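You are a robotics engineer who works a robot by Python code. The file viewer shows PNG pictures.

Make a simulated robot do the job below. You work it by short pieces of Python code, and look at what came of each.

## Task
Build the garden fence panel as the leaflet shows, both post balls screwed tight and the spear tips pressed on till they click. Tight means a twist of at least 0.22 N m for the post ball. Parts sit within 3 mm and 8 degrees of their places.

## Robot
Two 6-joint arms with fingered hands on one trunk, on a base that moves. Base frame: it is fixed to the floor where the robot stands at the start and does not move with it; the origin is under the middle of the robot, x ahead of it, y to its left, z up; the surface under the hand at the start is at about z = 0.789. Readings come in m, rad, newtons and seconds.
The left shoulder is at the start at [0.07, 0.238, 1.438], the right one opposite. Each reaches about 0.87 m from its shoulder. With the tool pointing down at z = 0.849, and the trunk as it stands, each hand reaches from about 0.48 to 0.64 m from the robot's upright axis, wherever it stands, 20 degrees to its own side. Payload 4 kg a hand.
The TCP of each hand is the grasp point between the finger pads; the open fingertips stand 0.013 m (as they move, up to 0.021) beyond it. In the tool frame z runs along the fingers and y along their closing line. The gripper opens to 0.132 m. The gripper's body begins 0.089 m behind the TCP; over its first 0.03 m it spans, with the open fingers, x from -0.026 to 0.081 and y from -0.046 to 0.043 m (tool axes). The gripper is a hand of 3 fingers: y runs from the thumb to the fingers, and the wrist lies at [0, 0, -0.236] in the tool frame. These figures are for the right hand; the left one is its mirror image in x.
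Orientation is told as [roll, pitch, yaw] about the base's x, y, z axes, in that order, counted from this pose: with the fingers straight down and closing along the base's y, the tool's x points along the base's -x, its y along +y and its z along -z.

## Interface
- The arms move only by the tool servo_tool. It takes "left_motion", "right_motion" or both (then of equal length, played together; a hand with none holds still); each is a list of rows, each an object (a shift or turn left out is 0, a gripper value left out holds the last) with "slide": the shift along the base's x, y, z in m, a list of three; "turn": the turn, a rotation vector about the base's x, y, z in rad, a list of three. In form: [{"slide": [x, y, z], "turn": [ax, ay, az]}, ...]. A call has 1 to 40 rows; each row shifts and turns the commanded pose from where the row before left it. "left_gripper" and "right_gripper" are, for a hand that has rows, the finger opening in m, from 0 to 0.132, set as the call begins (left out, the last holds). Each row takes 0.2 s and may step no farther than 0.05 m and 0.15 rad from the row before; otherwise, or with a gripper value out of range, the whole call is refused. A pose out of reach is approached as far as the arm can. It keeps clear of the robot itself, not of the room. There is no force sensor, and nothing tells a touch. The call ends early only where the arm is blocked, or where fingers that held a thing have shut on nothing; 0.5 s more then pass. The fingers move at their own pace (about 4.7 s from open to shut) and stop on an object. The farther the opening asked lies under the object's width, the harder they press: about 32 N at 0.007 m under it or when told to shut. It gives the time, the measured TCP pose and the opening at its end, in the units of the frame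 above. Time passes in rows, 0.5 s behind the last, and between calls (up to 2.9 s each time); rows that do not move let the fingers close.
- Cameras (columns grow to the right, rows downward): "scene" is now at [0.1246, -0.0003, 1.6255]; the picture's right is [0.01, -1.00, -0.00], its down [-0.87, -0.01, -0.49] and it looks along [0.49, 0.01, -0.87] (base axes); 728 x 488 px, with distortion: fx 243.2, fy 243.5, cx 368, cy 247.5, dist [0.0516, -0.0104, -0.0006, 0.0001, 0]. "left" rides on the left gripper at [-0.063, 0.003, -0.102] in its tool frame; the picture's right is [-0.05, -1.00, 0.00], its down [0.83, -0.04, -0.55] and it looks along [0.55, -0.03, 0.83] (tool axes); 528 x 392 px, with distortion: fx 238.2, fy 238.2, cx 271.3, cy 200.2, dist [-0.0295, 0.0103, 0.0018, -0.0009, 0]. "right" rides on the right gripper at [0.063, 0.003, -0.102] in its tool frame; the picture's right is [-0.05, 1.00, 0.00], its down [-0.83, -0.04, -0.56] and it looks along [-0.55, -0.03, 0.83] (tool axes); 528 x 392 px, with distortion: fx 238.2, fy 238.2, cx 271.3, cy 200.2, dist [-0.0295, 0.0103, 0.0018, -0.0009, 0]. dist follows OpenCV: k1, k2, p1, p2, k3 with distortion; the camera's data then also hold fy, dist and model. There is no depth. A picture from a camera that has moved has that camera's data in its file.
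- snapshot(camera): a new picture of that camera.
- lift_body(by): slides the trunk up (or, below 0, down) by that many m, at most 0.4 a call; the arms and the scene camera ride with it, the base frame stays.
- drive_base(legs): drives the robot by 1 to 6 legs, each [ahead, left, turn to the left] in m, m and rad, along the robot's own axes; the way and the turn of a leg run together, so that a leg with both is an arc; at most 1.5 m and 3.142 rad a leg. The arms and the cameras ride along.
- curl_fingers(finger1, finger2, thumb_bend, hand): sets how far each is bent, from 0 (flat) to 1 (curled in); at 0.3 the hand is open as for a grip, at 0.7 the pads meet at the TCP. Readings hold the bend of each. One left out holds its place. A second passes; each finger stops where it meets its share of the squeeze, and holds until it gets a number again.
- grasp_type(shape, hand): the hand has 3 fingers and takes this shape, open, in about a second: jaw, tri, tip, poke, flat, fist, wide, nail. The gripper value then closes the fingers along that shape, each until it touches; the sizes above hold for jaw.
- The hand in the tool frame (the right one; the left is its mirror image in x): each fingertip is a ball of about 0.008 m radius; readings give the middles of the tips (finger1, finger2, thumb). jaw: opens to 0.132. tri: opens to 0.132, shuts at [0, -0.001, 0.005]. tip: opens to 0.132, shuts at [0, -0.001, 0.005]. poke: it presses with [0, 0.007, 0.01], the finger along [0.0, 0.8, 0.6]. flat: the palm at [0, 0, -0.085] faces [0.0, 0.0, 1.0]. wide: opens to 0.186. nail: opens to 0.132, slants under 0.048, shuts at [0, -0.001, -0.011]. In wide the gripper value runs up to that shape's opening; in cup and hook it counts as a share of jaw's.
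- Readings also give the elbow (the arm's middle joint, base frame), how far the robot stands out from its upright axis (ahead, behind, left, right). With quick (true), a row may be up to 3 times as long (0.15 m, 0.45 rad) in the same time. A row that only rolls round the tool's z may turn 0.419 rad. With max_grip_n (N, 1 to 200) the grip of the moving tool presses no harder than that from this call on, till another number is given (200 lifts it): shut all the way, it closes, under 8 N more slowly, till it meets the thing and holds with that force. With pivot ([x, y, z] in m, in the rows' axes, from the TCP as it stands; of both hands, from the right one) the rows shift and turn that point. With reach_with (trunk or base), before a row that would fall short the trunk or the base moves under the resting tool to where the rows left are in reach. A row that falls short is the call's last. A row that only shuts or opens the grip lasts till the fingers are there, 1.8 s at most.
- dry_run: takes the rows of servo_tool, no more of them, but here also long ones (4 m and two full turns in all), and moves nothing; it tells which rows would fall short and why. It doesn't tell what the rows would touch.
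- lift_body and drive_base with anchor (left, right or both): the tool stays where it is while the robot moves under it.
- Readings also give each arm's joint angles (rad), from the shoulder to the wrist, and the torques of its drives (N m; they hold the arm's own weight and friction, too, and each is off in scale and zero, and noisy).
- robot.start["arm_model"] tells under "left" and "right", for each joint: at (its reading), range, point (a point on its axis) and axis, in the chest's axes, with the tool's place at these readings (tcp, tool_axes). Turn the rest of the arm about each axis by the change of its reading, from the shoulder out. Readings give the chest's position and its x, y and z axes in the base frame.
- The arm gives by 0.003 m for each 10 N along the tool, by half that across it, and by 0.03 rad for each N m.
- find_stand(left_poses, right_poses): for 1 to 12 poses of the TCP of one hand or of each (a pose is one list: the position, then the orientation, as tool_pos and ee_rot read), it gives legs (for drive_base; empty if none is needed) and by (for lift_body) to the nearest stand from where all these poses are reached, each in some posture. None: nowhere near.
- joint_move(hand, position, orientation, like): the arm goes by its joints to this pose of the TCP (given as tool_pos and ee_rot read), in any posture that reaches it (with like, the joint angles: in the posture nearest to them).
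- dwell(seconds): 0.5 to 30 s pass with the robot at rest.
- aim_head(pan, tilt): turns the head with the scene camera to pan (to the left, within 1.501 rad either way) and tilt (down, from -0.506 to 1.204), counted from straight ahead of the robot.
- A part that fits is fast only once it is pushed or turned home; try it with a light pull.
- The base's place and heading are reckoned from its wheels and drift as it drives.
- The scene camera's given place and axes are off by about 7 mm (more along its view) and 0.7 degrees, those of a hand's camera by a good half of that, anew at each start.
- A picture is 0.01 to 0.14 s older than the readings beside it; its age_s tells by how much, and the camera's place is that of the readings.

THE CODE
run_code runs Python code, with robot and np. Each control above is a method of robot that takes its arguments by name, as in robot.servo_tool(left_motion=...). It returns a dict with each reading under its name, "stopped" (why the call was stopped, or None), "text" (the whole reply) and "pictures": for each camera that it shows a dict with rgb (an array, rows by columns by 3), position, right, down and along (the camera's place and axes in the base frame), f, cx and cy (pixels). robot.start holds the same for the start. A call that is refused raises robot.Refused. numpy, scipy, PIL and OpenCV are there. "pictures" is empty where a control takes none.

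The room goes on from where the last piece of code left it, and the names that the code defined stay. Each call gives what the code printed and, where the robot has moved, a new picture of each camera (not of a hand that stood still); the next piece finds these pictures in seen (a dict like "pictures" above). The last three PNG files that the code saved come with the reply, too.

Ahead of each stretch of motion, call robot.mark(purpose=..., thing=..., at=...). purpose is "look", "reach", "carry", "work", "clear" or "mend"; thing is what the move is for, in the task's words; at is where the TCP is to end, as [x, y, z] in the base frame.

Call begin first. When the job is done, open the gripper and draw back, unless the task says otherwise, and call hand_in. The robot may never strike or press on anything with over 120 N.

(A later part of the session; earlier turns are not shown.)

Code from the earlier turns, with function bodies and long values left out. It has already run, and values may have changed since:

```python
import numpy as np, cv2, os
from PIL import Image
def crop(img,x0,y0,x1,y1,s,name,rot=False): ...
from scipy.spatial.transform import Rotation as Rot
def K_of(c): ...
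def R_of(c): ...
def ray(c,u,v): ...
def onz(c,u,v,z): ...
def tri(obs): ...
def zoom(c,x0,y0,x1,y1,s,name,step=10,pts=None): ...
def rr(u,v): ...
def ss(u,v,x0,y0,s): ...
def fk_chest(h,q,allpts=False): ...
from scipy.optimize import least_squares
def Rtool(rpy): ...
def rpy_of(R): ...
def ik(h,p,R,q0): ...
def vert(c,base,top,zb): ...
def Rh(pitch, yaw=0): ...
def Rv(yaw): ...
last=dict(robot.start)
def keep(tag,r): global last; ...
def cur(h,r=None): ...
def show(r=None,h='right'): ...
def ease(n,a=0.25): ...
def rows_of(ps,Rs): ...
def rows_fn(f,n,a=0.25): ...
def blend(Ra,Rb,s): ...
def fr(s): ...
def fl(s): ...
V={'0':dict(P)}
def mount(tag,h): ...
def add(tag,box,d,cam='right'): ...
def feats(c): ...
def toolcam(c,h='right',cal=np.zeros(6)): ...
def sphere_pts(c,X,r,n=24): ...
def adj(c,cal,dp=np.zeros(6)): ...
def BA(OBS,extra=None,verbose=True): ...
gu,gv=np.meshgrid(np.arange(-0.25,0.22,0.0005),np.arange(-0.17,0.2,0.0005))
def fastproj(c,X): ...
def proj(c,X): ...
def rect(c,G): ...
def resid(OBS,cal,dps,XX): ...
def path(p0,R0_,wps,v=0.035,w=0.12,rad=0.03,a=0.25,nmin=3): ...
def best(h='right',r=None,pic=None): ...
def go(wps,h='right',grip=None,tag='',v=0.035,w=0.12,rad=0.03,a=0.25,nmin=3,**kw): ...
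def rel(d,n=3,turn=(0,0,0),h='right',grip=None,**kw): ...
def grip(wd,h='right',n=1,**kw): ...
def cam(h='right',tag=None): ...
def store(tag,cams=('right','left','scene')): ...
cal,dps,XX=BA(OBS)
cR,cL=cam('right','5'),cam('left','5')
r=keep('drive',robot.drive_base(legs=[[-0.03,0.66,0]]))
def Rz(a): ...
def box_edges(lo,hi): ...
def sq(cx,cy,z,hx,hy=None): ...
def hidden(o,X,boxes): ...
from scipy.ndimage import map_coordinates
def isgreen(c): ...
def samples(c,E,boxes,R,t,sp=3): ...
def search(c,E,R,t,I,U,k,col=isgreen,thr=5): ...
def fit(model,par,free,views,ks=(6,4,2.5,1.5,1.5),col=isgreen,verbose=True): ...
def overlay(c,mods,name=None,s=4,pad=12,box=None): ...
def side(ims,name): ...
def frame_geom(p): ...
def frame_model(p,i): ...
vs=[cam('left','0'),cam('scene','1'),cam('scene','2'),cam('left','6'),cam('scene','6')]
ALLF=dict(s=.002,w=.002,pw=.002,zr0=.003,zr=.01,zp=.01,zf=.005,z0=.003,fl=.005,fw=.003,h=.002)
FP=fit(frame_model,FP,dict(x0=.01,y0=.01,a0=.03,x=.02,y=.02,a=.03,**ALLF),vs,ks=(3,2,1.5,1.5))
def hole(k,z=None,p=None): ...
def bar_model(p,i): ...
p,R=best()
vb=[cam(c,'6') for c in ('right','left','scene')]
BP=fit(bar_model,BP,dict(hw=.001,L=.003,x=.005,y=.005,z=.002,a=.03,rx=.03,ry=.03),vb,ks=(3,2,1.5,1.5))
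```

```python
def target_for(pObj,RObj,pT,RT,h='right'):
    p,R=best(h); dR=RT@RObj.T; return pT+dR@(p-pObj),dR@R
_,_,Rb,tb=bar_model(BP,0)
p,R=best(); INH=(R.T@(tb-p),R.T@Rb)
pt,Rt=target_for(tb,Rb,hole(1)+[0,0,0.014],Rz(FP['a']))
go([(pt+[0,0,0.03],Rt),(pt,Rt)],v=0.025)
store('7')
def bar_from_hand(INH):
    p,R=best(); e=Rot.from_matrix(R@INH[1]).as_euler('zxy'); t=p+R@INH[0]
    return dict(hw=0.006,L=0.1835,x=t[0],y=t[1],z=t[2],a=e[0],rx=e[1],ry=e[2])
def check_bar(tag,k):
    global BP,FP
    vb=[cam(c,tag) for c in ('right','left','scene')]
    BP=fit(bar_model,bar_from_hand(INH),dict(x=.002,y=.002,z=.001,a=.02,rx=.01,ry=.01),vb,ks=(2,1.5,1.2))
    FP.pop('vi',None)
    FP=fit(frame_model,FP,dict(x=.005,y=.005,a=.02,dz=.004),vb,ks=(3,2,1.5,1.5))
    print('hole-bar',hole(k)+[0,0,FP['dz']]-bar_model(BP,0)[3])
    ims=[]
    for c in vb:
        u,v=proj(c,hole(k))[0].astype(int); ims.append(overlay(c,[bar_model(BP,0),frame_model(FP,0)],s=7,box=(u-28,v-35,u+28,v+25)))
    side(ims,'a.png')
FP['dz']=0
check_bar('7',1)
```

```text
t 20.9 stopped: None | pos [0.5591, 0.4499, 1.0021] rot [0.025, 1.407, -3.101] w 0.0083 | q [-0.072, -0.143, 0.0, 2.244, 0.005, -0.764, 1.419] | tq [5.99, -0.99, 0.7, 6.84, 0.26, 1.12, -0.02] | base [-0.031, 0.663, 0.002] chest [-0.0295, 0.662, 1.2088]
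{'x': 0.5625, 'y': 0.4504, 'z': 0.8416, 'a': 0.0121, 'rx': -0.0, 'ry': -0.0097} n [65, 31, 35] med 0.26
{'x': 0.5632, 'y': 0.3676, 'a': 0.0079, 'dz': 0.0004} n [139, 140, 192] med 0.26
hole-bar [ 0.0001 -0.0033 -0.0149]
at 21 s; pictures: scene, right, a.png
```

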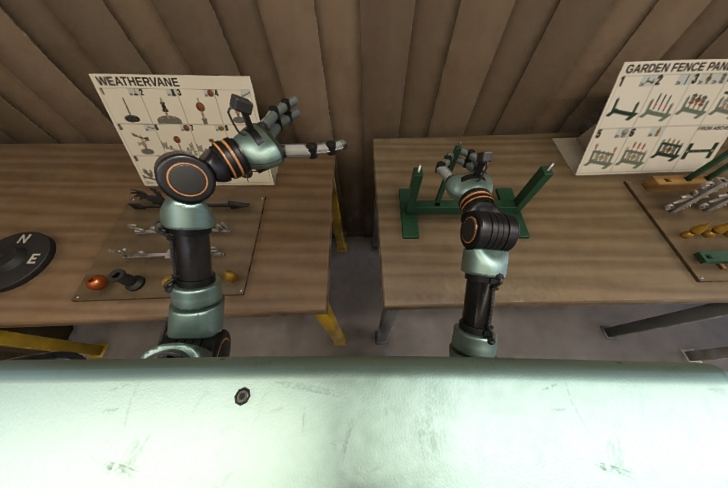

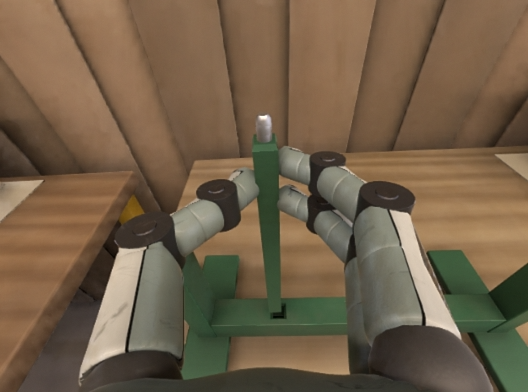

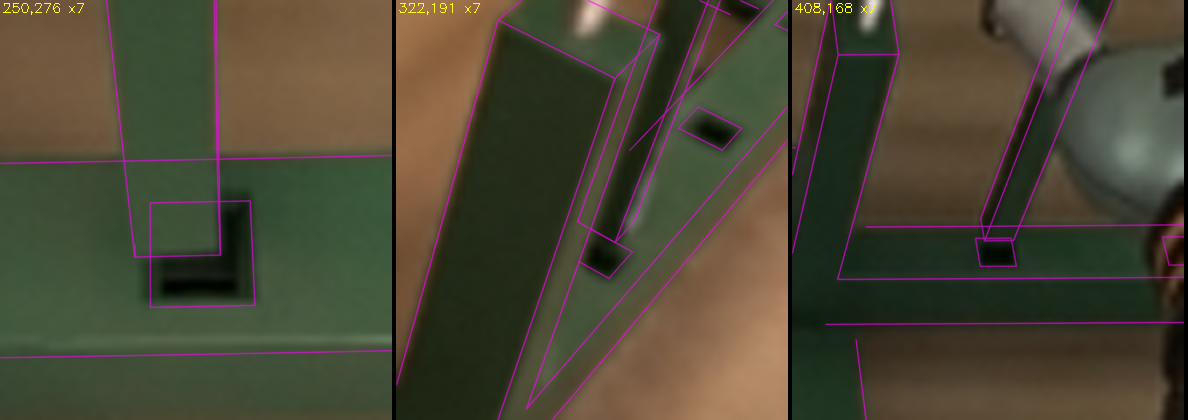

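```python
def rows(ds,h='right',grip=None,turns=None,**kw):
    rw=[{'slide':list(map(float,d))} for d in ds]
    if turns is not None:
        for r_,t_ in zip(rw,turns): r_['turn']=list(map(float,t_))
    if grip is not None: kw[h+'_gripper']=grip
    show(keep('rows',robot.servo_tool(**{h+'_motion':rw},**kw)),h); return last
rows([[0.0003,-0.0016,-0.002],[0.0002,-0.0012,-0.003]]+[[0,0,-0.004]]*8)
store('8'); check_bar('8',1)
side([cv2.resize(V[t]['right']['rgb'][100:330,225:325],None,fx=3,fy=3,interpolation=cv2.INTER_CUBIC) for t in '78'],'b.png')
```

```text
t 23.2 stopped: None | pos [0.5606, 0.4462, 0.9656] rot [0.026, 1.407, -3.097] w 0.0083 | q [-0.12, -0.108, 0.0, 2.164, 0.021, -0.635, 1.438] | tq [5.55, -0.84, 0.76, 7.4, 0.21, 1.14, 0.03] | base [-0.031, 0.6629, 0.002] chest [-0.0295, 0.6619, 1.2088]
{'x': 0.5652, 'y': 0.4469, 'z': 0.8019, 'a': 0.0152, 'rx': -0.0024, 'ry': -0.0078} n [63, 34, 32] med 0.25
{'x': 0.5627, 'y': 0.3671, 'a': 0.0074, 'dz': -0.0003} n [193, 153, 216] med 0.25
hole-bar [-0.0031 -0.0002  0.0242]
at 23 s; pictures: scene, right, a.png, b.png
```

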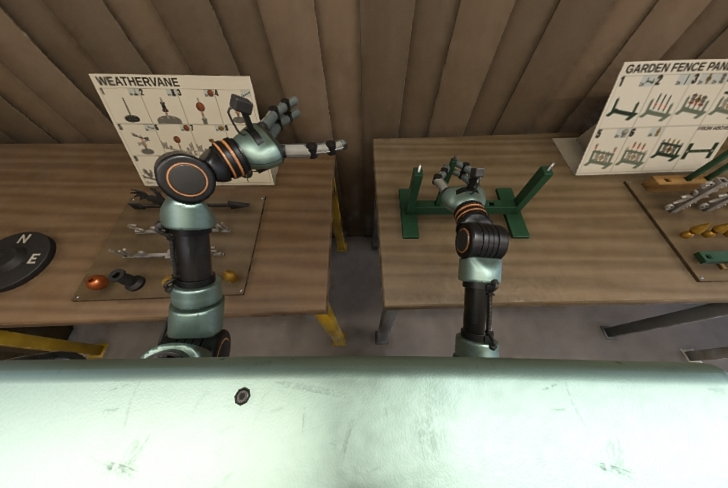

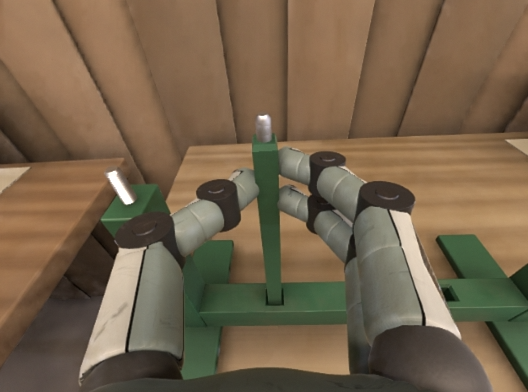

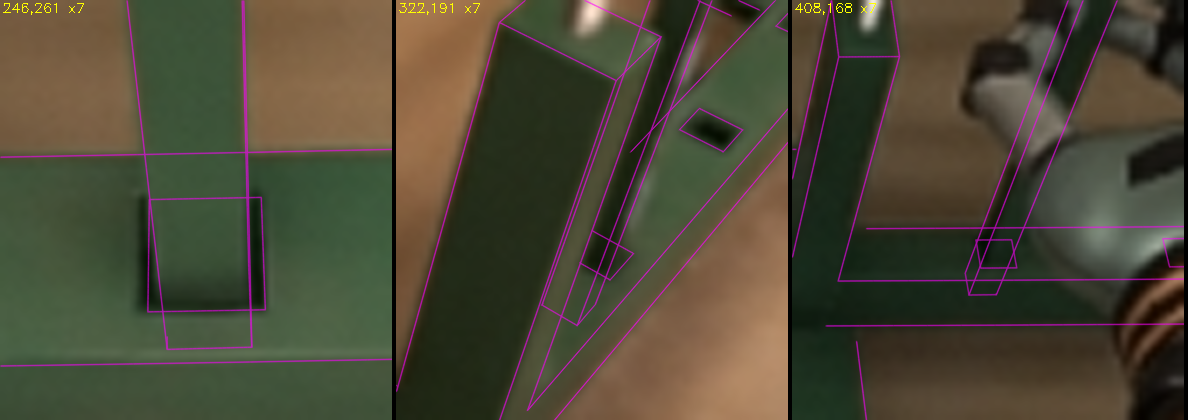

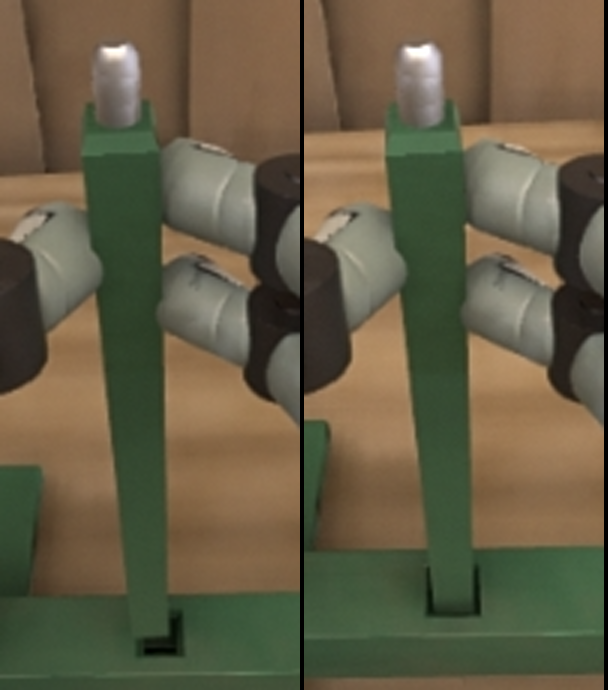

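```python
robot.mark(purpose='work',thing='first bar',at=[0.560,0.446,0.958])
rows([[-0.0003,0,-0.002]]*3)
store('9')
side([cv2.resize(V[t]['right']['rgb'][100:330,225:325],None,fx=3,fy=3,interpolation=cv2.INTER_CUBIC) for t in '89'],'b.png')
```

```text
t 24.3 stopped: None | pos [0.5582, 0.4464, 0.9592] rot [0.029, 1.408, -3.097] w 0.0083 | q [-0.133, -0.105, 0.0, 2.157, 0.024, -0.616, 1.44] | tq [5.62, -1.83, 0.7, 6.96, 0.16, 1.13, -0.03] | base [-0.031, 0.6629, 0.002] chest [-0.0295, 0.6619, 1.2088]
at 24 s; pictures: scene, right, b.png
```

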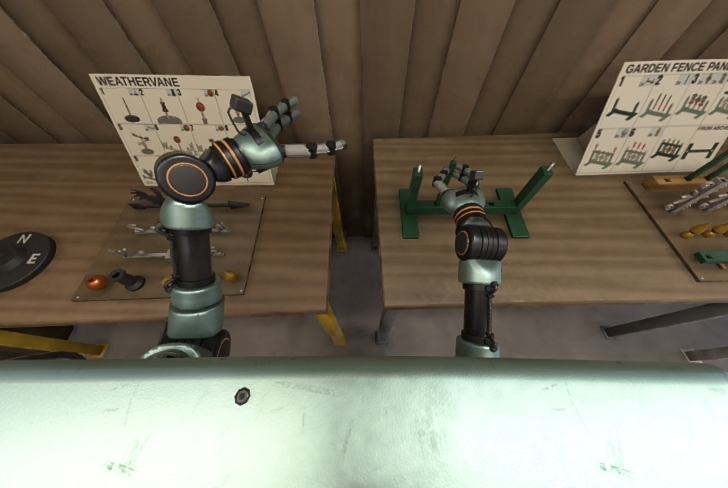

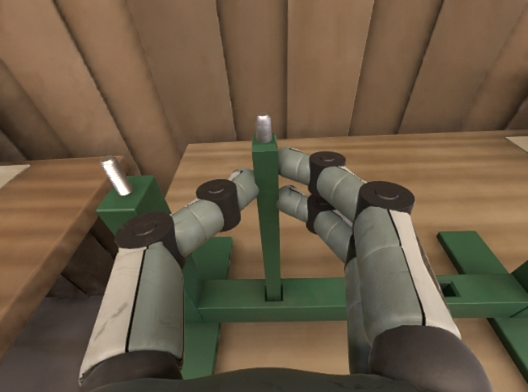

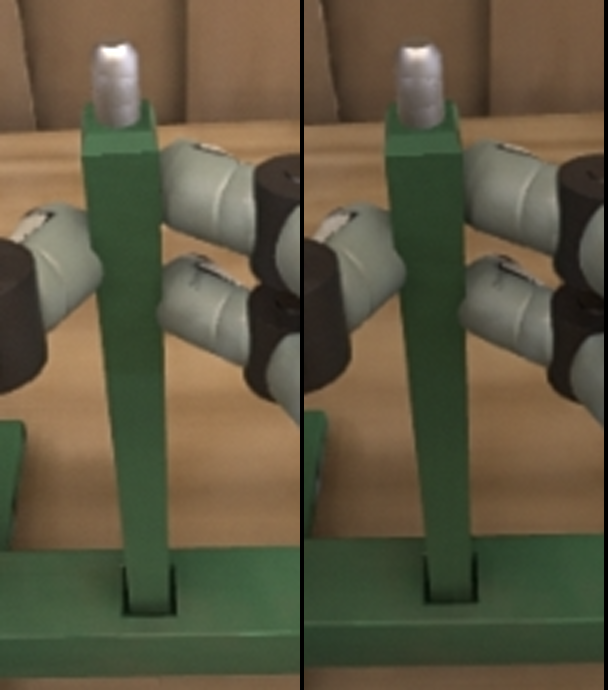

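```python
rows([[0,0,-0.0025]]*2)
store('10')
side([cv2.resize(V[t]['right']['rgb'][100:330,225:325],None,fx=3,fy=3,interpolation=cv2.INTER_CUBIC) for t in ('9','10')],'b.png')
```

```text
t 24.9 stopped: None | pos [0.5586, 0.4468, 0.9589] rot [0.029, 1.417, -3.097] w 0.0083 | q [-0.136, -0.105, 0.0, 2.149, 0.024, -0.599, 1.438] | tq [1.58, -0.59, 0.65, 3.08, 0.17, -0.61, -0.01] | base [-0.031, 0.6629, 0.002] chest [-0.0291, 0.6644, 1.2074]
at 25 s; pictures: scene, b.png
```

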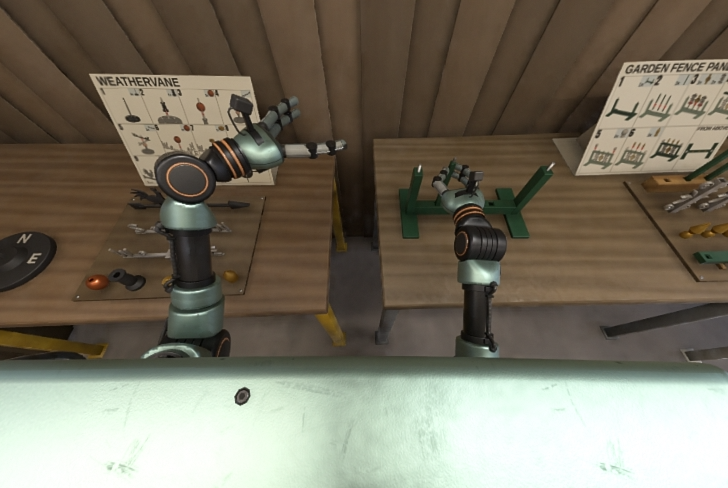

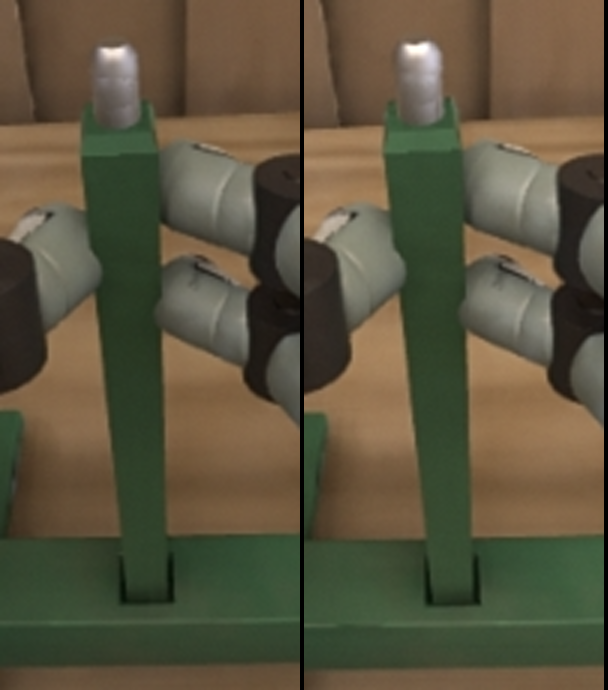

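```python
robot.mark(purpose='clear',thing='first bar',at=[0.508,0.42,0.985])
rows([[0,0,0.002],[0,0,0.001],[0,0,0],[0,0,0],[0,0,0],[-0.004,0,0.001],[-0.009,0,0.003],[-0.013,0,0.005],[-0.013,-0.006,0.007],[-0.009,-0.012,0.006],[-0.003,-0.008,0.003]],grip=0.03)
store('11')
vb=[cam(c,'11') for c in ('right','left','scene')]
FP=fit(frame_model,FP,dict(x=.005,y=.005,a=.02,dz=.004),vb,ks=(3,2,1.5,1.5))
h=hole(1); B1=fit(bar_model,dict(hw=0.006,L=0.1835,x=h[0],y=h[1],z=0.797,a=0.01,rx=0,ry=0),dict(x=.002,y=.002,a=.02,rx=.03,ry=.03),vb,ks=(4,2,1.5,1.2))
```

```text
t 27.5 stopped: None | pos [0.507, 0.42, 0.9816] rot [0.015, 1.407, -3.107] w 0.0302 | q [-0.269, 0.075, 0.0, 2.354, 0.017, -0.675, 1.627] | tq [3.34, 0.42, 0.67, 6.56, -0.05, 0.96, -0.06] | base [-0.031, 0.6629, 0.002] chest [-0.0299, 0.6609, 1.2087]
{'x': 0.5621, 'y': 0.3675, 'a': 0.0034, 'dz': 0.0002} n [211, 194, 177] med 0.25
{'x': 0.5626, 'y': 0.4472, 'a': 0.0547, 'rx': 0.0031, 'ry': 0.0004} n [46, 30, 39] med 0.18
at 27 s; pictures: scene, right
```

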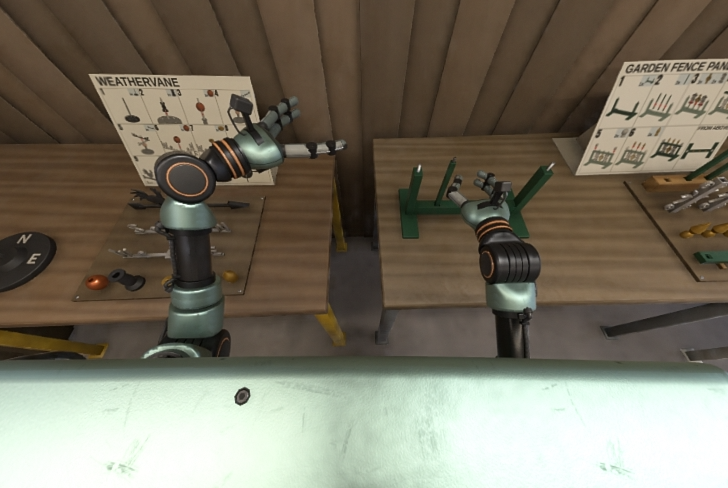

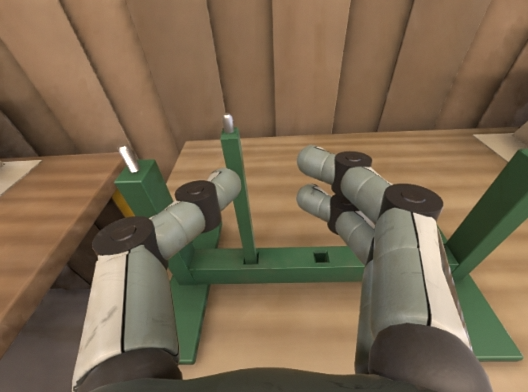

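```python
robot.mark(purpose='reach',thing='second bar',at=[0.658,-0.325,0.957])
show(keep('drive',robot.drive_base(legs=[[0,-0.72,0]])))
store('12')
def bars_model(p,i):
    E=[];B=[]
    for k in p['ks']:
        b=(np.array([-.006,-.006-0.06*k,0.03]),np.array([.006,.006-0.06*k,0.1835])); B.append(b); E+=[e for e in box_edges(*b) if max(e[0][2],e[1][2])>0.1]
    return E,B,Rz(p['a']),np.array([p['x'],p['y'],p['z']])
vb=[cam(c,'12') for c in ('right','left','scene')]
TB=fit(bars_model,dict(ks=(0,1),x=0.663,y=-0.3246,z=0.7945,a=0.05),dict(x=.01,y=.01,z=.001,a=.02),vb,ks=(5,3,2,1.5,1.2))
side([overlay(c,[bars_model(TB,0)],s=4) for c in vb],'a.png')
```

```text
t 31.8 stopped: None | pos [0.5024, -0.2993, 0.9813] rot [0.021, 1.408, -3.114] w 0.0302 | q [-0.269, 0.077, 0.0, 2.354, 0.014, -0.675, 1.63] | tq [3.35, 1.29, 0.58, 6.92, 0.07, 0.95, 0.02] | base [-0.0318, -0.0526, -0.012] chest [-0.03, -0.0515, 1.2077]
{'x': 0.6589, 'y': -0.3269, 'z': 0.7959, 'a': 0.0191} n [67, 40, 82] med 0.3
at 32 s; pictures: scene, right, left, a.png
```

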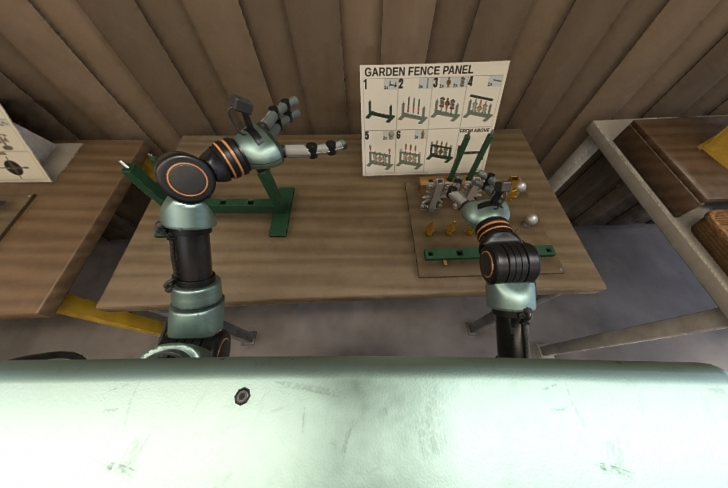

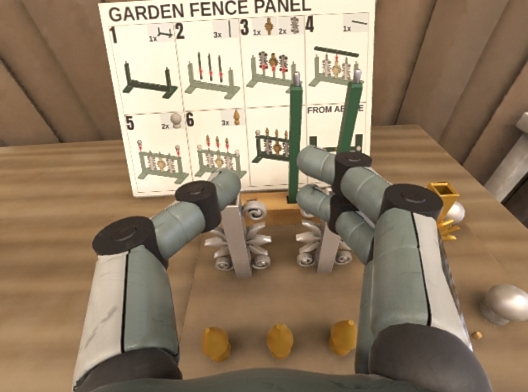

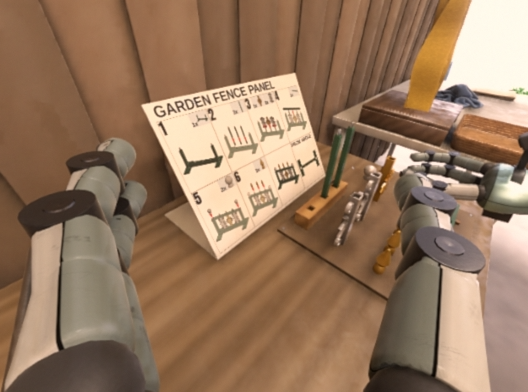

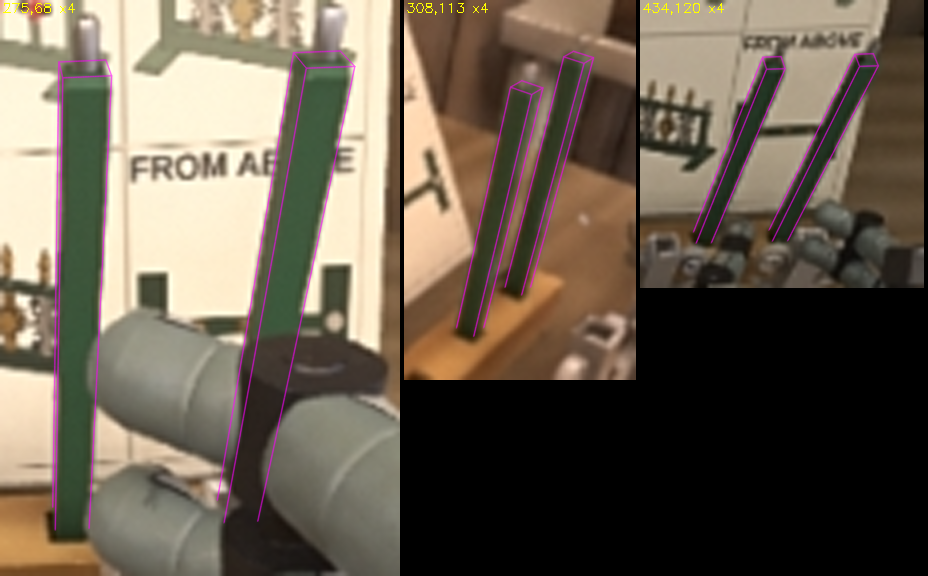

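```python
LPn=[k for k in XX if k[0]=='f']; LP=np.array([XX[k] for k in LPn]); good=np.ones(len(LP),bool)
for _ in range(4):
    c0=LP[good].mean(0); n=np.linalg.svd(LP[good]-c0)[2][2]; dd=(LP-c0)@n; good=abs(dd)<max(2.5*dd[good].std(),5e-4)
n*=-np.sign(n[0]); ex=np.cross([0,0,1],n); ex/=np.linalg.norm(ex); ey=np.cross(ex,n)
GL=c0+gu[...,None]*ex+gv[...,None]*ey
refL,mL=rect(adj(V['2']['right'],cal['right'],dps[('2','right')]),GL); refL=cv2.cvtColor(refL,cv2.COLOR_RGB2GRAY)
ptsL=[(u,v) for u,v in cv2.goodFeaturesToTrack(cv2.GaussianBlur(refL,(0,0),3),150,0.02,30,blockSize=25)[:,0].astype(int) if min(u,v)>90 and u<refL.shape[1]-90 and v<refL.shape[0]-90 and ((12<mL[v,u,1]<85 and 112<mL[v,u,0]<392) or (135<mL[v,u,0]<245 and 12<mL[v,u,1]<160))]
def locate(tag,cams=('right','left','scene'),D0=(0,0,0)):
    """drift (dx,dy,dyaw) that takes start coordinates to present ones, about the tray"""
    ob=[]; Gd=drift(GL,D0)
    for cn in cams:
        c=cam(cn,tag); g,m=rect(c,Gd); g=cv2.cvtColor(g,cv2.COLOR_RGB2GRAY); Tb=cv2.GaussianBlur(refL,(0,0),{'right':1.5,'left':3,'scene':4}[cn]); A=[];Bp=[]
        for u,v in ptsL:
            r=cv2.matchTemplate(g[v-88:v+89,u-88:u+89],Tb[v-28:v+29,u-28:u+29],cv2.TM_CCOEFF_NORMED); _,mx,_,l=cv2.minMaxLoc(r)
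            if mx>0.92 and 0<min(l) and max(l)<120: A.append(GL[v,u]);Bp.append(m[v+l[1]-60,u+l[0]-60])
        if len(A)>3: ob.append((c,np.array(A),np.array(Bp)))
    f=lambda x:np.concatenate([(proj(c,drift(A,x))-Bp).ravel() for c,A,Bp in ob])
    s=least_squares(f,D0,loss='cauchy',f_scale=0.7,x_scale=0.001); print('drift',s.x,[len(o[1]) for o in ob],np.median(abs(s.fun))); return s.x
PIV=np.array([0.6,-0.3,0])
def drift(X,D): return (np.array(X)-PIV)@Rz(D[2]).T+PIV+[D[0],D[1],0]
D=locate('12'); D=locate('12',('right',))
print(drift(XX['st2'],D))
```

```text
drift [-0.0037 -0.0014 -0.0104] [54, 56, 51] 0.3869933583121252
drift [-0.0083 -0.0017 -0.014 ] [54] 0.4385988963738896
[ 0.6536 -0.3271  0.9922]
at 32 s; pictures: none, as the robot has not moved
```

```python
Dl=locate('12',('left',)); Ds=locate('12',('scene',)); D=locate('12')
for t in '235':
    print(t); locate(t,('right',)); locate(t,('left',)); locate(t,('scene',))
```

```text
drift [-0.0047  0.0001 -0.0066] [56] 0.10730265272624706
drift [-0.0043 -0.0023 -0.0079] [51] 0.06271896989991887
drift [-0.0037 -0.0014 -0.0104] [54, 56, 51] 0.3869933583121252
2
drift [-0.0002  0.0006 -0.0006] [56] 0.019635552676874113
drift [ 0.0007  0.0009 -0.0004] [56] 0.06598881809424029
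drift [-0.0005 -0.0001  0.001 ] [52] 0.055183771616697186
3
drift [ 0.0007 -0.0007  0.0025] [43] 0.17194889429353566
drift [ 0.0006  0.0008 -0.0002] [56] 0.06317702297450012
drift [-0.0006 -0.0002  0.0007] [53] 0.07480158547421922
5
drift [ 0.0007 -0.0005 -0.0004] [33] 0.11856342108428919
drift [0.0006 0.0008 0.0003] [56] 0.07726459528450391
drift [-0.0006 -0.0004  0.0017] [46] 0.04938720050861889
at 32 s; pictures: none, as the robot has not moved
```

```python
def drift_now(tag,D0=(0,0,0)):
    return (locate(tag,('left',),D0)-[0.0006,0.0008,0]+locate(tag,('scene',),D0)-[-0.0006,-0.0002,0.001])/2
D=drift_now('12')
def reach_bar(k,D):
    Rg=Rh(np.radians(9),np.radians(2.9)+D[2])
    b=np.r_[drift(XX[k],D)[:2]+[0.0008,0],0.956]; pg=b-0.0047*Rg[:,2]+0.0008*Rg[:,1]; print(pg)
    go([(pg-0.04*Rg[:,2],Rg),(pg,Rg)],v=0.025)
reach_bar('st2',D); store('13')
def cmp(tags,h,box,s,name): side([cv2.resize(V[t][h]['rgb'][box[1]:box[3],box[0]:box[2]],None,fx=s,fy=s,interpolation=cv2.INTER_CUBIC) for t in tags],name)
cmp(('3','13'),'right',(215,100,325,330),3,'a.png')
```

```text
drift [-0.0047  0.0001 -0.0066] [56] 0.10730265272624706
drift [-0.0043 -0.0023 -0.0079] [51] 0.06271896989991887
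[ 0.6537 -0.3274  0.9567]
t 33.9 stopped: None | pos [0.6537, -0.3286, 0.9587] rot [0.029, 1.413, -3.074] w 0.0302 | q [0.164, 0.159, 0.0, 1.813, 0.183, -0.56, 1.555] | tq [9.92, 1.93, 0.74, 6.86, 0.1, 0.84, -0.02] | base [-0.0318, -0.0527, -0.012] chest [-0.0295, -0.0513, 1.2077]
at 34 s; pictures: scene, right, a.png
```

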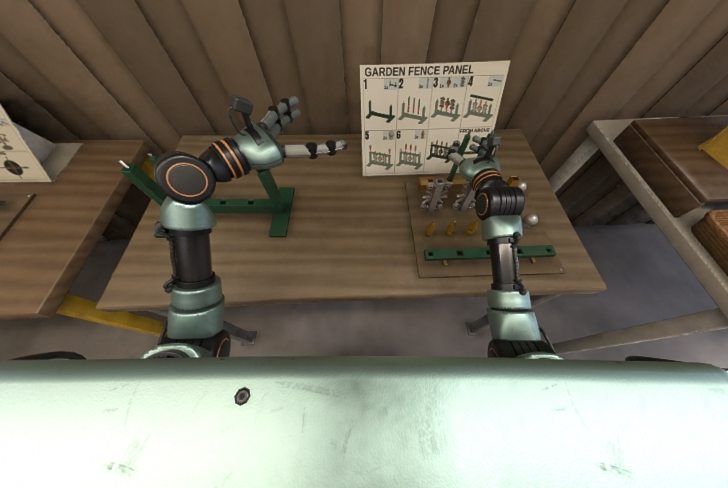

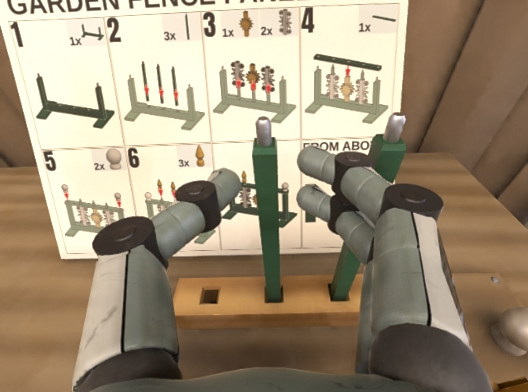

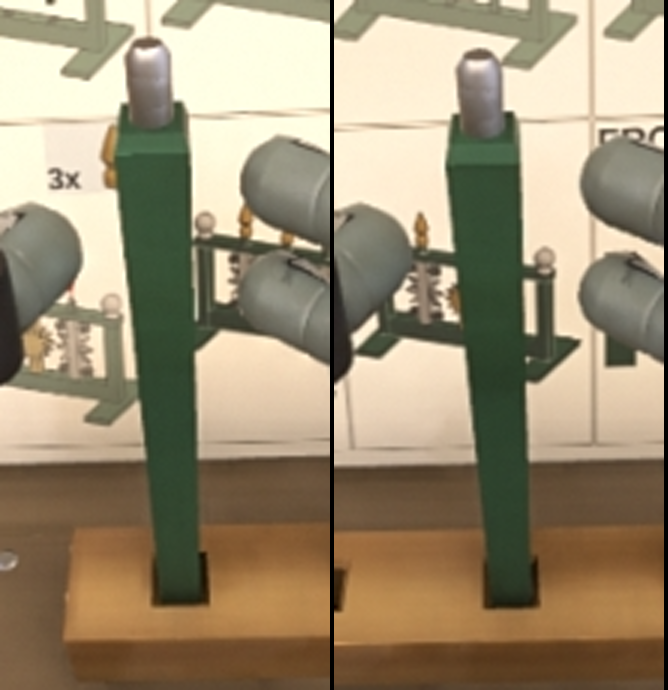

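```python
grip(0.0,max_grip_n=20)
assert 0.006<last['right_width']<0.012
robot.mark(purpose='carry',thing='second bar',at=[0.558,0.367,0.960])
rel([0,0,0.11],n=8)
show(keep('drive',robot.drive_base(legs=[[-0.008,0.67,0.012]])))
store('14')
def measure_bar(tag):
    global BP,FP,INH
    vb=[cam(c,tag) for c in ('right','left','scene')]
    BP=fit(bar_model,bar_from_hand(INH),dict(x=.004,y=.004,z=.002,a=.02,rx=.02,ry=.02),vb,ks=(3,2,1.5,1.2))
    _,_,Rb,tb=bar_model(BP,0); p,R=best(); INH=(R.T@(tb-p),R.T@Rb); print('in hand',INH[0])
    FP=fit(frame_model,FP,dict(x=.01,y=.01,a=.02,dz=.002),vb[1:],ks=(5,3,2,1.5,1.5))
    side([overlay(c,[bar_model(BP,0),frame_model(FP,0)],s=3) for c in vb[1:]],'b.png')
measure_bar('14')
```

```text
t 35.8 stopped: None | pos [0.6539, -0.3286, 0.9584] rot [0.026, 1.412, -3.078] w 0.0078 | q [0.164, 0.159, 0.0, 1.813, 0.183, -0.56, 1.555] | tq [9.29, 2.32, 0.69, 7.13, 0.07, 0.99, -0.03] | base [-0.0318, -0.0527, -0.012] chest [-0.0289, -0.0521, 1.2082]
[[0.0117, 0.0088, 0.005], [-0.0118, 0.0093, 0.0048], [0.0003, -0.0135, 0.0031]]
t 37.7 stopped: None | pos [0.6555, -0.328, 1.0664] rot [0.028, 1.41, -3.076] w 0.0077 | q [0.323, 0.194, 0.0, 1.979, 0.176, -0.881, 1.62] | tq [10.91, 2.93, 0.78, 6.44, 0.09, 1.02, 0.0] | base [-0.0318, -0.0527, -0.012] chest [-0.0287, -0.0521, 1.2082]
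t 41.5 stopped: None | pos [0.6532, 0.3438, 1.0678] rot [-0.017, 1.412, -3.103] w 0.0077 | q [0.323, 0.202, 0.0, 1.979, 0.194, -0.878, 1.62] | tq [11.06, 2.94, 0.75, 6.53, 0.13, 1.15, -0.03] | base [-0.0361, 0.6132, 0.001] chest [-0.0333, 0.6125, 1.2075]
{'x': 0.6557, 'y': 0.3434, 'z': 0.9057, 'a': 0.0574, 'rx': -0.0016, 'ry': 0.0091} n [59, 25, 39] med 0.21
in hand [-0.1585 -0.      0.0282]
{'x': 0.5655, 'y': 0.3652, 'a': -0.0028, 'dz': 0.0001} n [203, 203] med 0.25
at 42 s; pictures: scene, right, left, b.png
```

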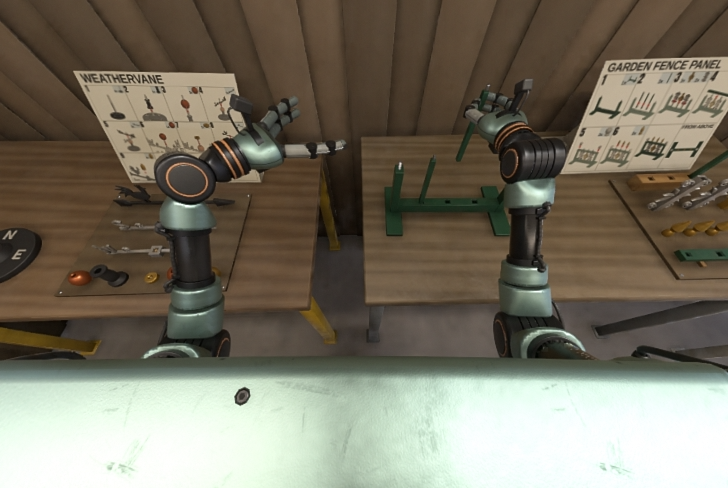

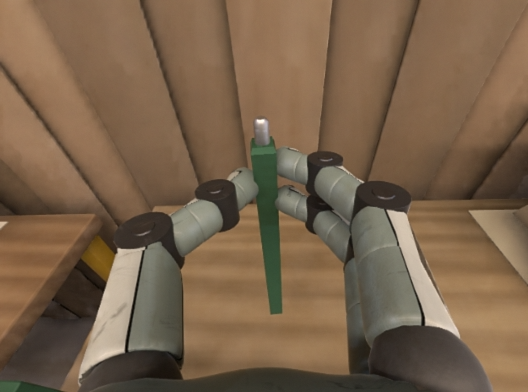

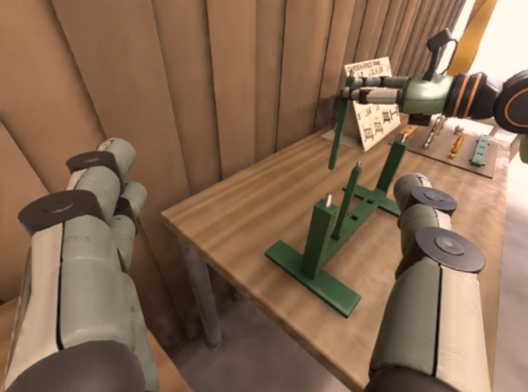

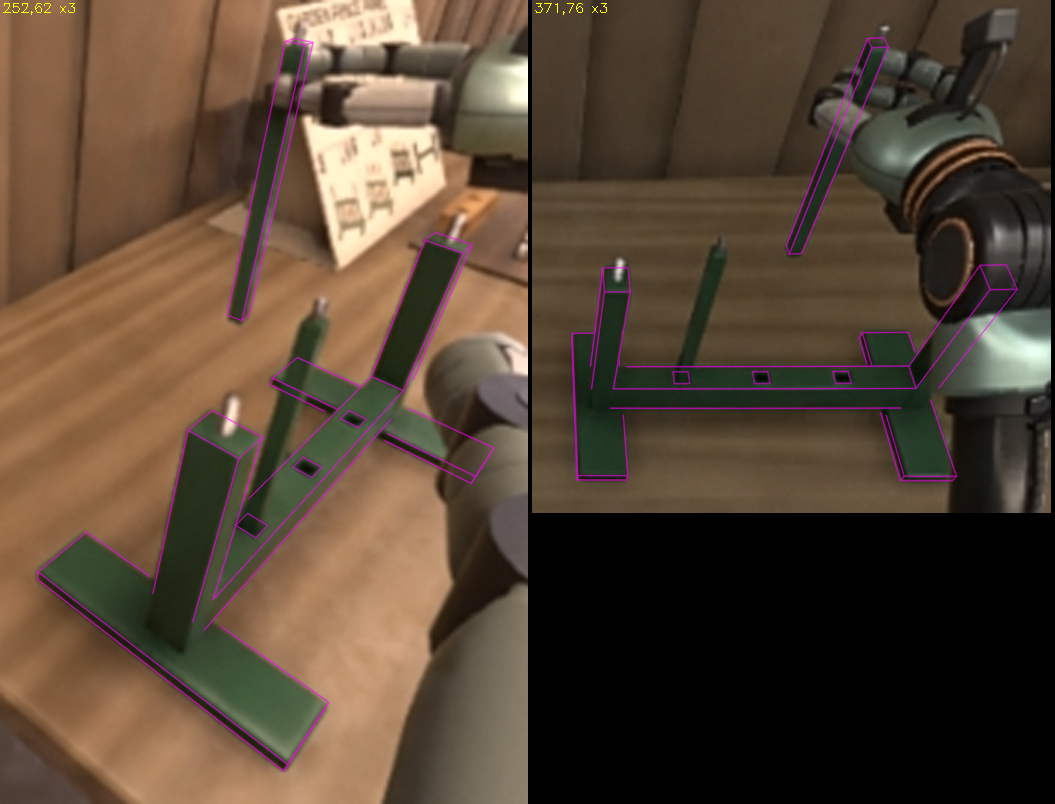

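```python
def hover_bar(k):
    _,_,Rb,tb=bar_model(BP,0)
    pt,Rt=target_for(tb,Rb,hole(k)+[0,0,0.012],Rz(FP['a']))
    go([(pt+[0,0,0.03],Rt),(pt,Rt)],v=0.025)
hover_bar(0); store('15'); check_bar('15',0)
cmp(('7','15'),'right',(240,285,315,345),7,'b.png')
```

```text
t 43.4 stopped: None | pos [0.5602, 0.3658, 0.9985] rot [-0.001, 1.425, 3.137] w 0.0069 | q [-0.061, 0.065, 0.0, 2.215, 0.005, -0.726, 1.632] | tq [6.07, 1.08, 0.78, 6.86, 0.14, 1.16, 0.04] | base [-0.0362, 0.6134, 0.001] chest [-0.033, 0.6146, 1.2074]
{'x': 0.5637, 'y': 0.3659, 'z': 0.8382, 'a': 0.002, 'rx': -0.0046, 'ry': 0.0022} n [57, 28, 34] med 0.2
{'x': 0.566, 'y': 0.3644, 'a': -0.0006, 'dz': -0.0004} n [179, 164, 159] med 0.25
hole-bar [ 0.0023 -0.0015 -0.0121]
at 43 s; pictures: scene, right, a.png, b.png
```

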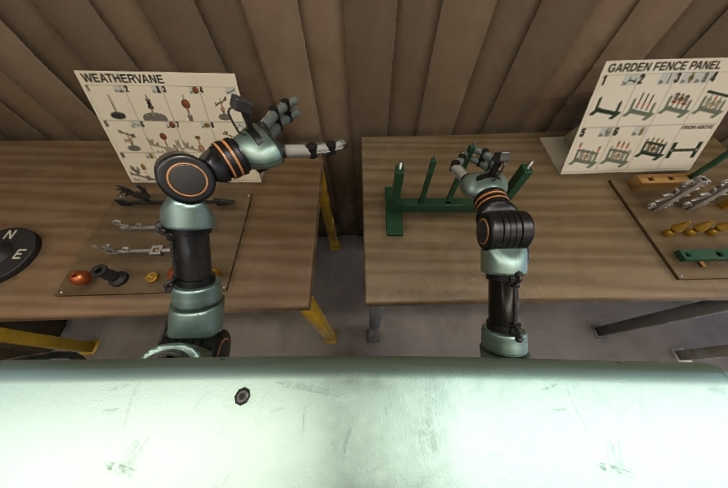

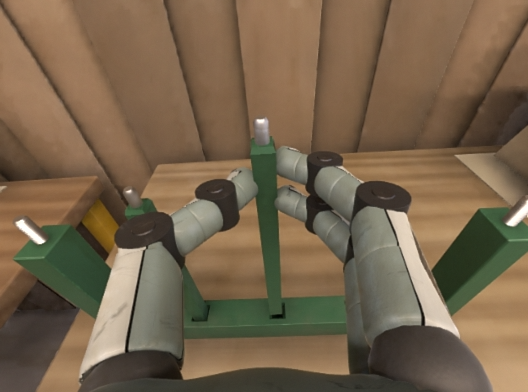

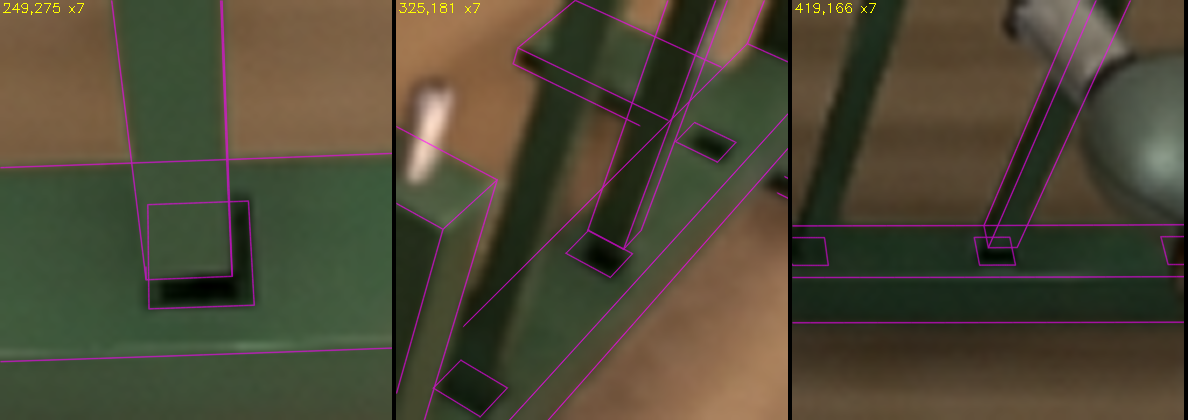

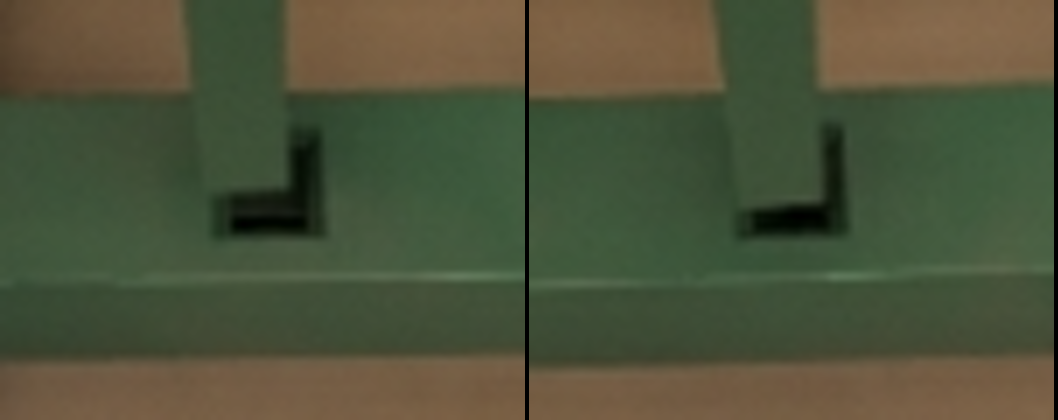

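```python
rows([[0.001,-0.0007,-0.002],[0.0007,-0.0005,-0.003]]+[[0,0,-0.004]]*3+[[0,0,-0.006]]*3+[[0,0,-0.004],[0,0,-0.003],[0,0,-0.002]])
store('16'); cmp(('10','15','16'),'right',(225,100,325,330),3,'b.png')
```

```text
t 46.0 stopped: None | pos [0.5628, 0.3641, 0.9611] rot [0.004, 1.433, -3.142] w 0.0069 | q [-0.106, 0.058, 0.0, 2.115, 0.0, -0.574, 1.628] | tq [2.3, 1.16, 0.67, 2.48, 0.24, -0.89, 0.04] | base [-0.0362, 0.6134, 0.001] chest [-0.033, 0.6153, 1.2085]
at 46 s; pictures: scene, right, b.png
```

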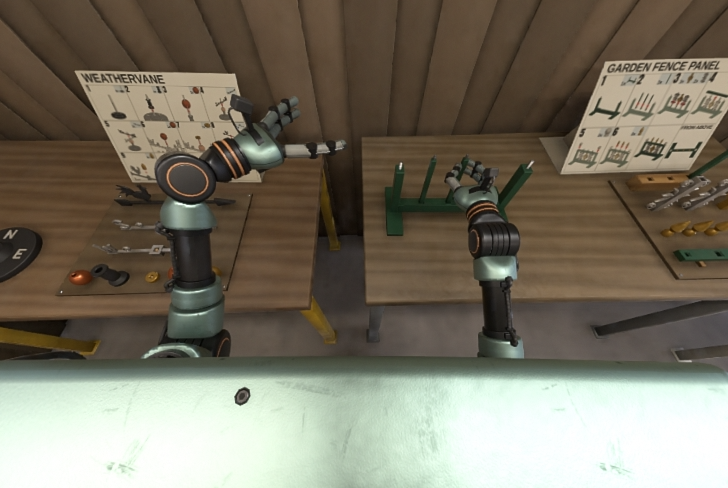

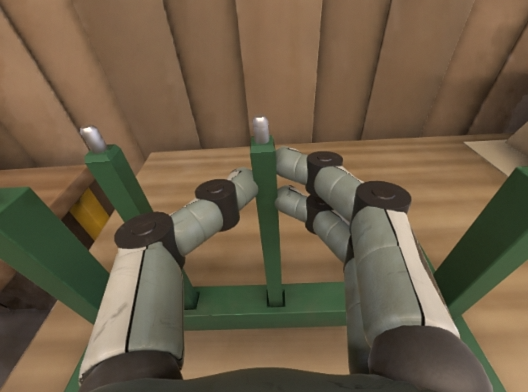

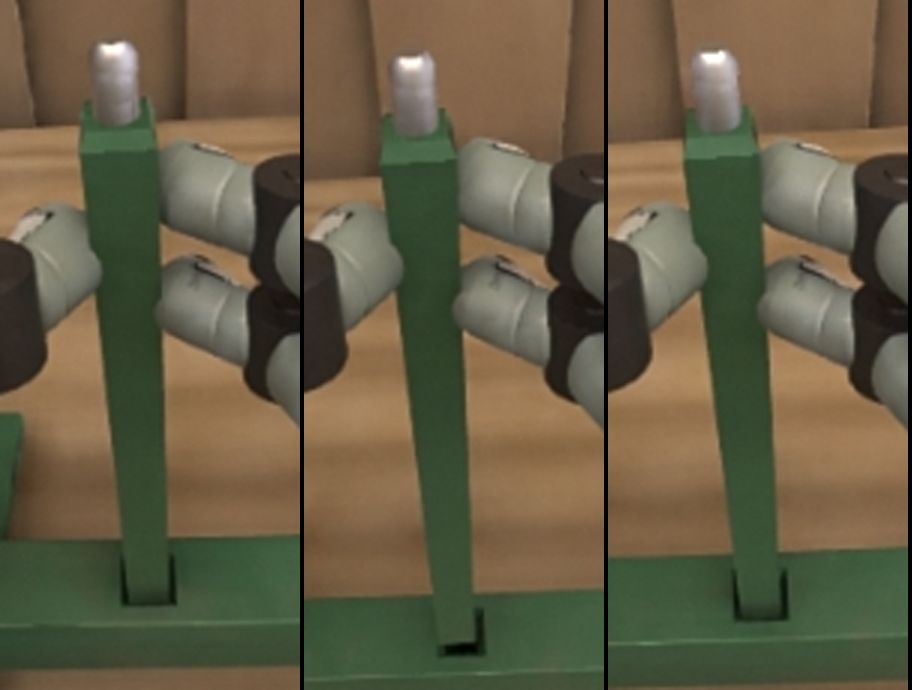

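```python
robot.mark(purpose='clear',thing='second bar',at=[0.511,0.364,0.983])
REL=[[0,0,0.002],[0,0,0.001],[0,0,0],[0,0,0],[0,0,0],[-0.004,0,0.001],[-0.009,0,0.003],[-0.013,0,0.005],[-0.013,0,0.007],[-0.009,0,0.006],[-0.003,0,0.003]]
rows(REL,grip=0.03)
store('17')
vb=[cam(c,'17') for c in ('right','left','scene')]
for k in (1,0):
    h=hole(k); B1=fit(bar_model,dict(hw=0.006,L=0.1835,x=h[0],y=h[1],z=0.797,a=0.0,rx=0,ry=0),dict(x=.002,y=.002,z=.002,a=.02,rx=.03,ry=.03),vb,ks=(4,2,1.5,1.2))
assert abs(B1['rx'])<0.05 and abs(B1['ry'])<0.05
robot.mark(purpose='reach',thing='third bar',at=[0.657,-0.387,0.957])
show(keep('drive',robot.drive_base(legs=[[0,-0.70,0]])))
store('18'); D=drift_now('18',D)
```

```text
t 48.6 stopped: None | pos [0.5109, 0.365, 0.9839] rot [-0.005, 1.424, 3.131] w 0.0312 | q [-0.243, 0.086, 0.0, 2.327, -0.016, -0.66, 1.67] | tq [3.32, 1.4, 0.67, 7.06, -0.01, 0.98, -0.01] | base [-0.0362, 0.6134, 0.001] chest [-0.0339, 0.6152, 1.2066]
{'x': 0.5682, 'y': 0.444, 'z': 0.797, 'a': 0.0464, 'rx': 0.0032, 'ry': -0.0054} n [31, 38, 38] med 0.15
{'x': 0.5675, 'y': 0.3643, 'z': 0.7966, 'a': 0.0583, 'rx': -0.0, 'ry': -0.0023} n [51, 38, 23] med 0.19
t 52.6 stopped: None | pos [0.5172, -0.326, 0.9837] rot [0.004, 1.423, -3.13] w 0.0312 | q [-0.243, 0.086, 0.0, 2.327, -0.016, -0.66, 1.669] | tq [3.66, 0.71, 0.7, 7.14, -0.08, 0.85, -0.07] | base [-0.0307, -0.0809, 0.012] chest [-0.0283, -0.0815, 1.2076]
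drift [-0.006  -0.0051 -0.0142] [56] 0.07315793420593764
drift [-0.0057 -0.0046 -0.0157] [53] 0.06452176386565611
at 53 s; pictures: scene, right, left
```

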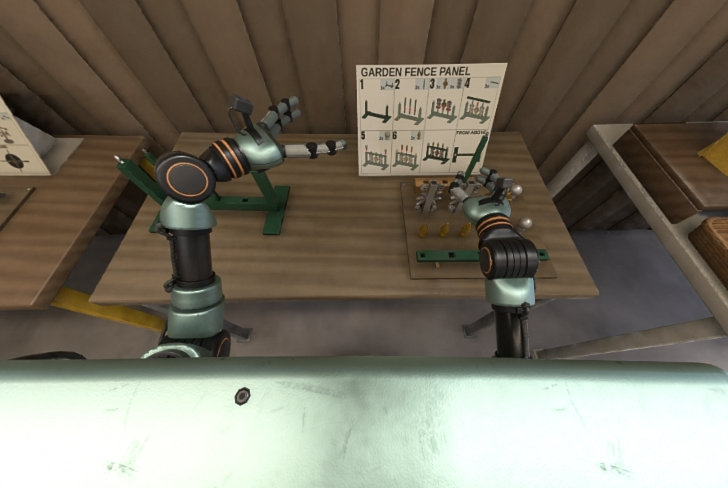

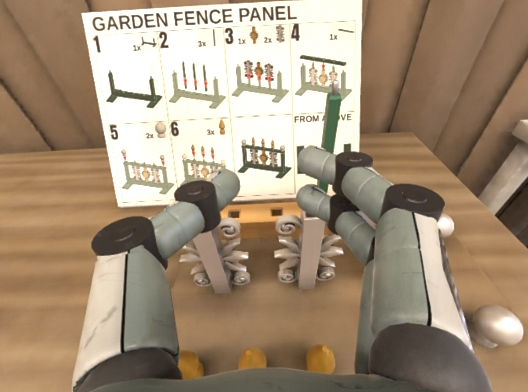

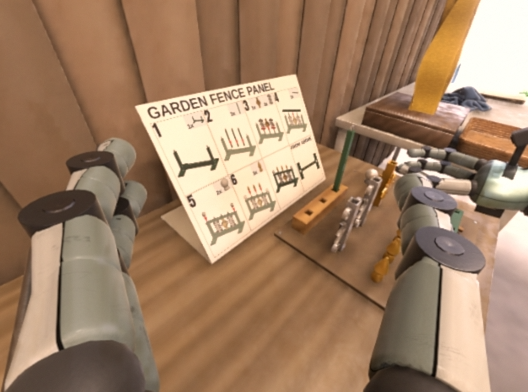

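```python
Rg=Rh(np.radians(8),np.radians(2.9)+D[2])
b=np.r_[drift(XX['st3'],D)[:2],0.956]; pg=b-0.0047*Rg[:,2]+0.0008*Rg[:,1]; print(pg)
go([(pg-0.04*Rg[:,2],Rg),(pg,Rg)],v=0.025); store('19')
cmp(('3','13','19'),'right',(215,100,325,330),3,'a.png')
```

```text
[ 0.6531 -0.3918  0.9567]
t 54.6 stopped: None | pos [0.6521, -0.3927, 0.9582] rot [-0.003, 1.43, -3.113] w 0.0311 | q [0.134, 0.307, 0.0, 1.801, 0.229, -0.494, 1.663] | tq [9.19, 4.38, 0.67, 6.77, 0.04, 0.83, 0.02] | base [-0.0307, -0.0811, 0.012] chest [-0.0289, -0.0823, 1.2092]
at 55 s; pictures: scene, right, a.png
```

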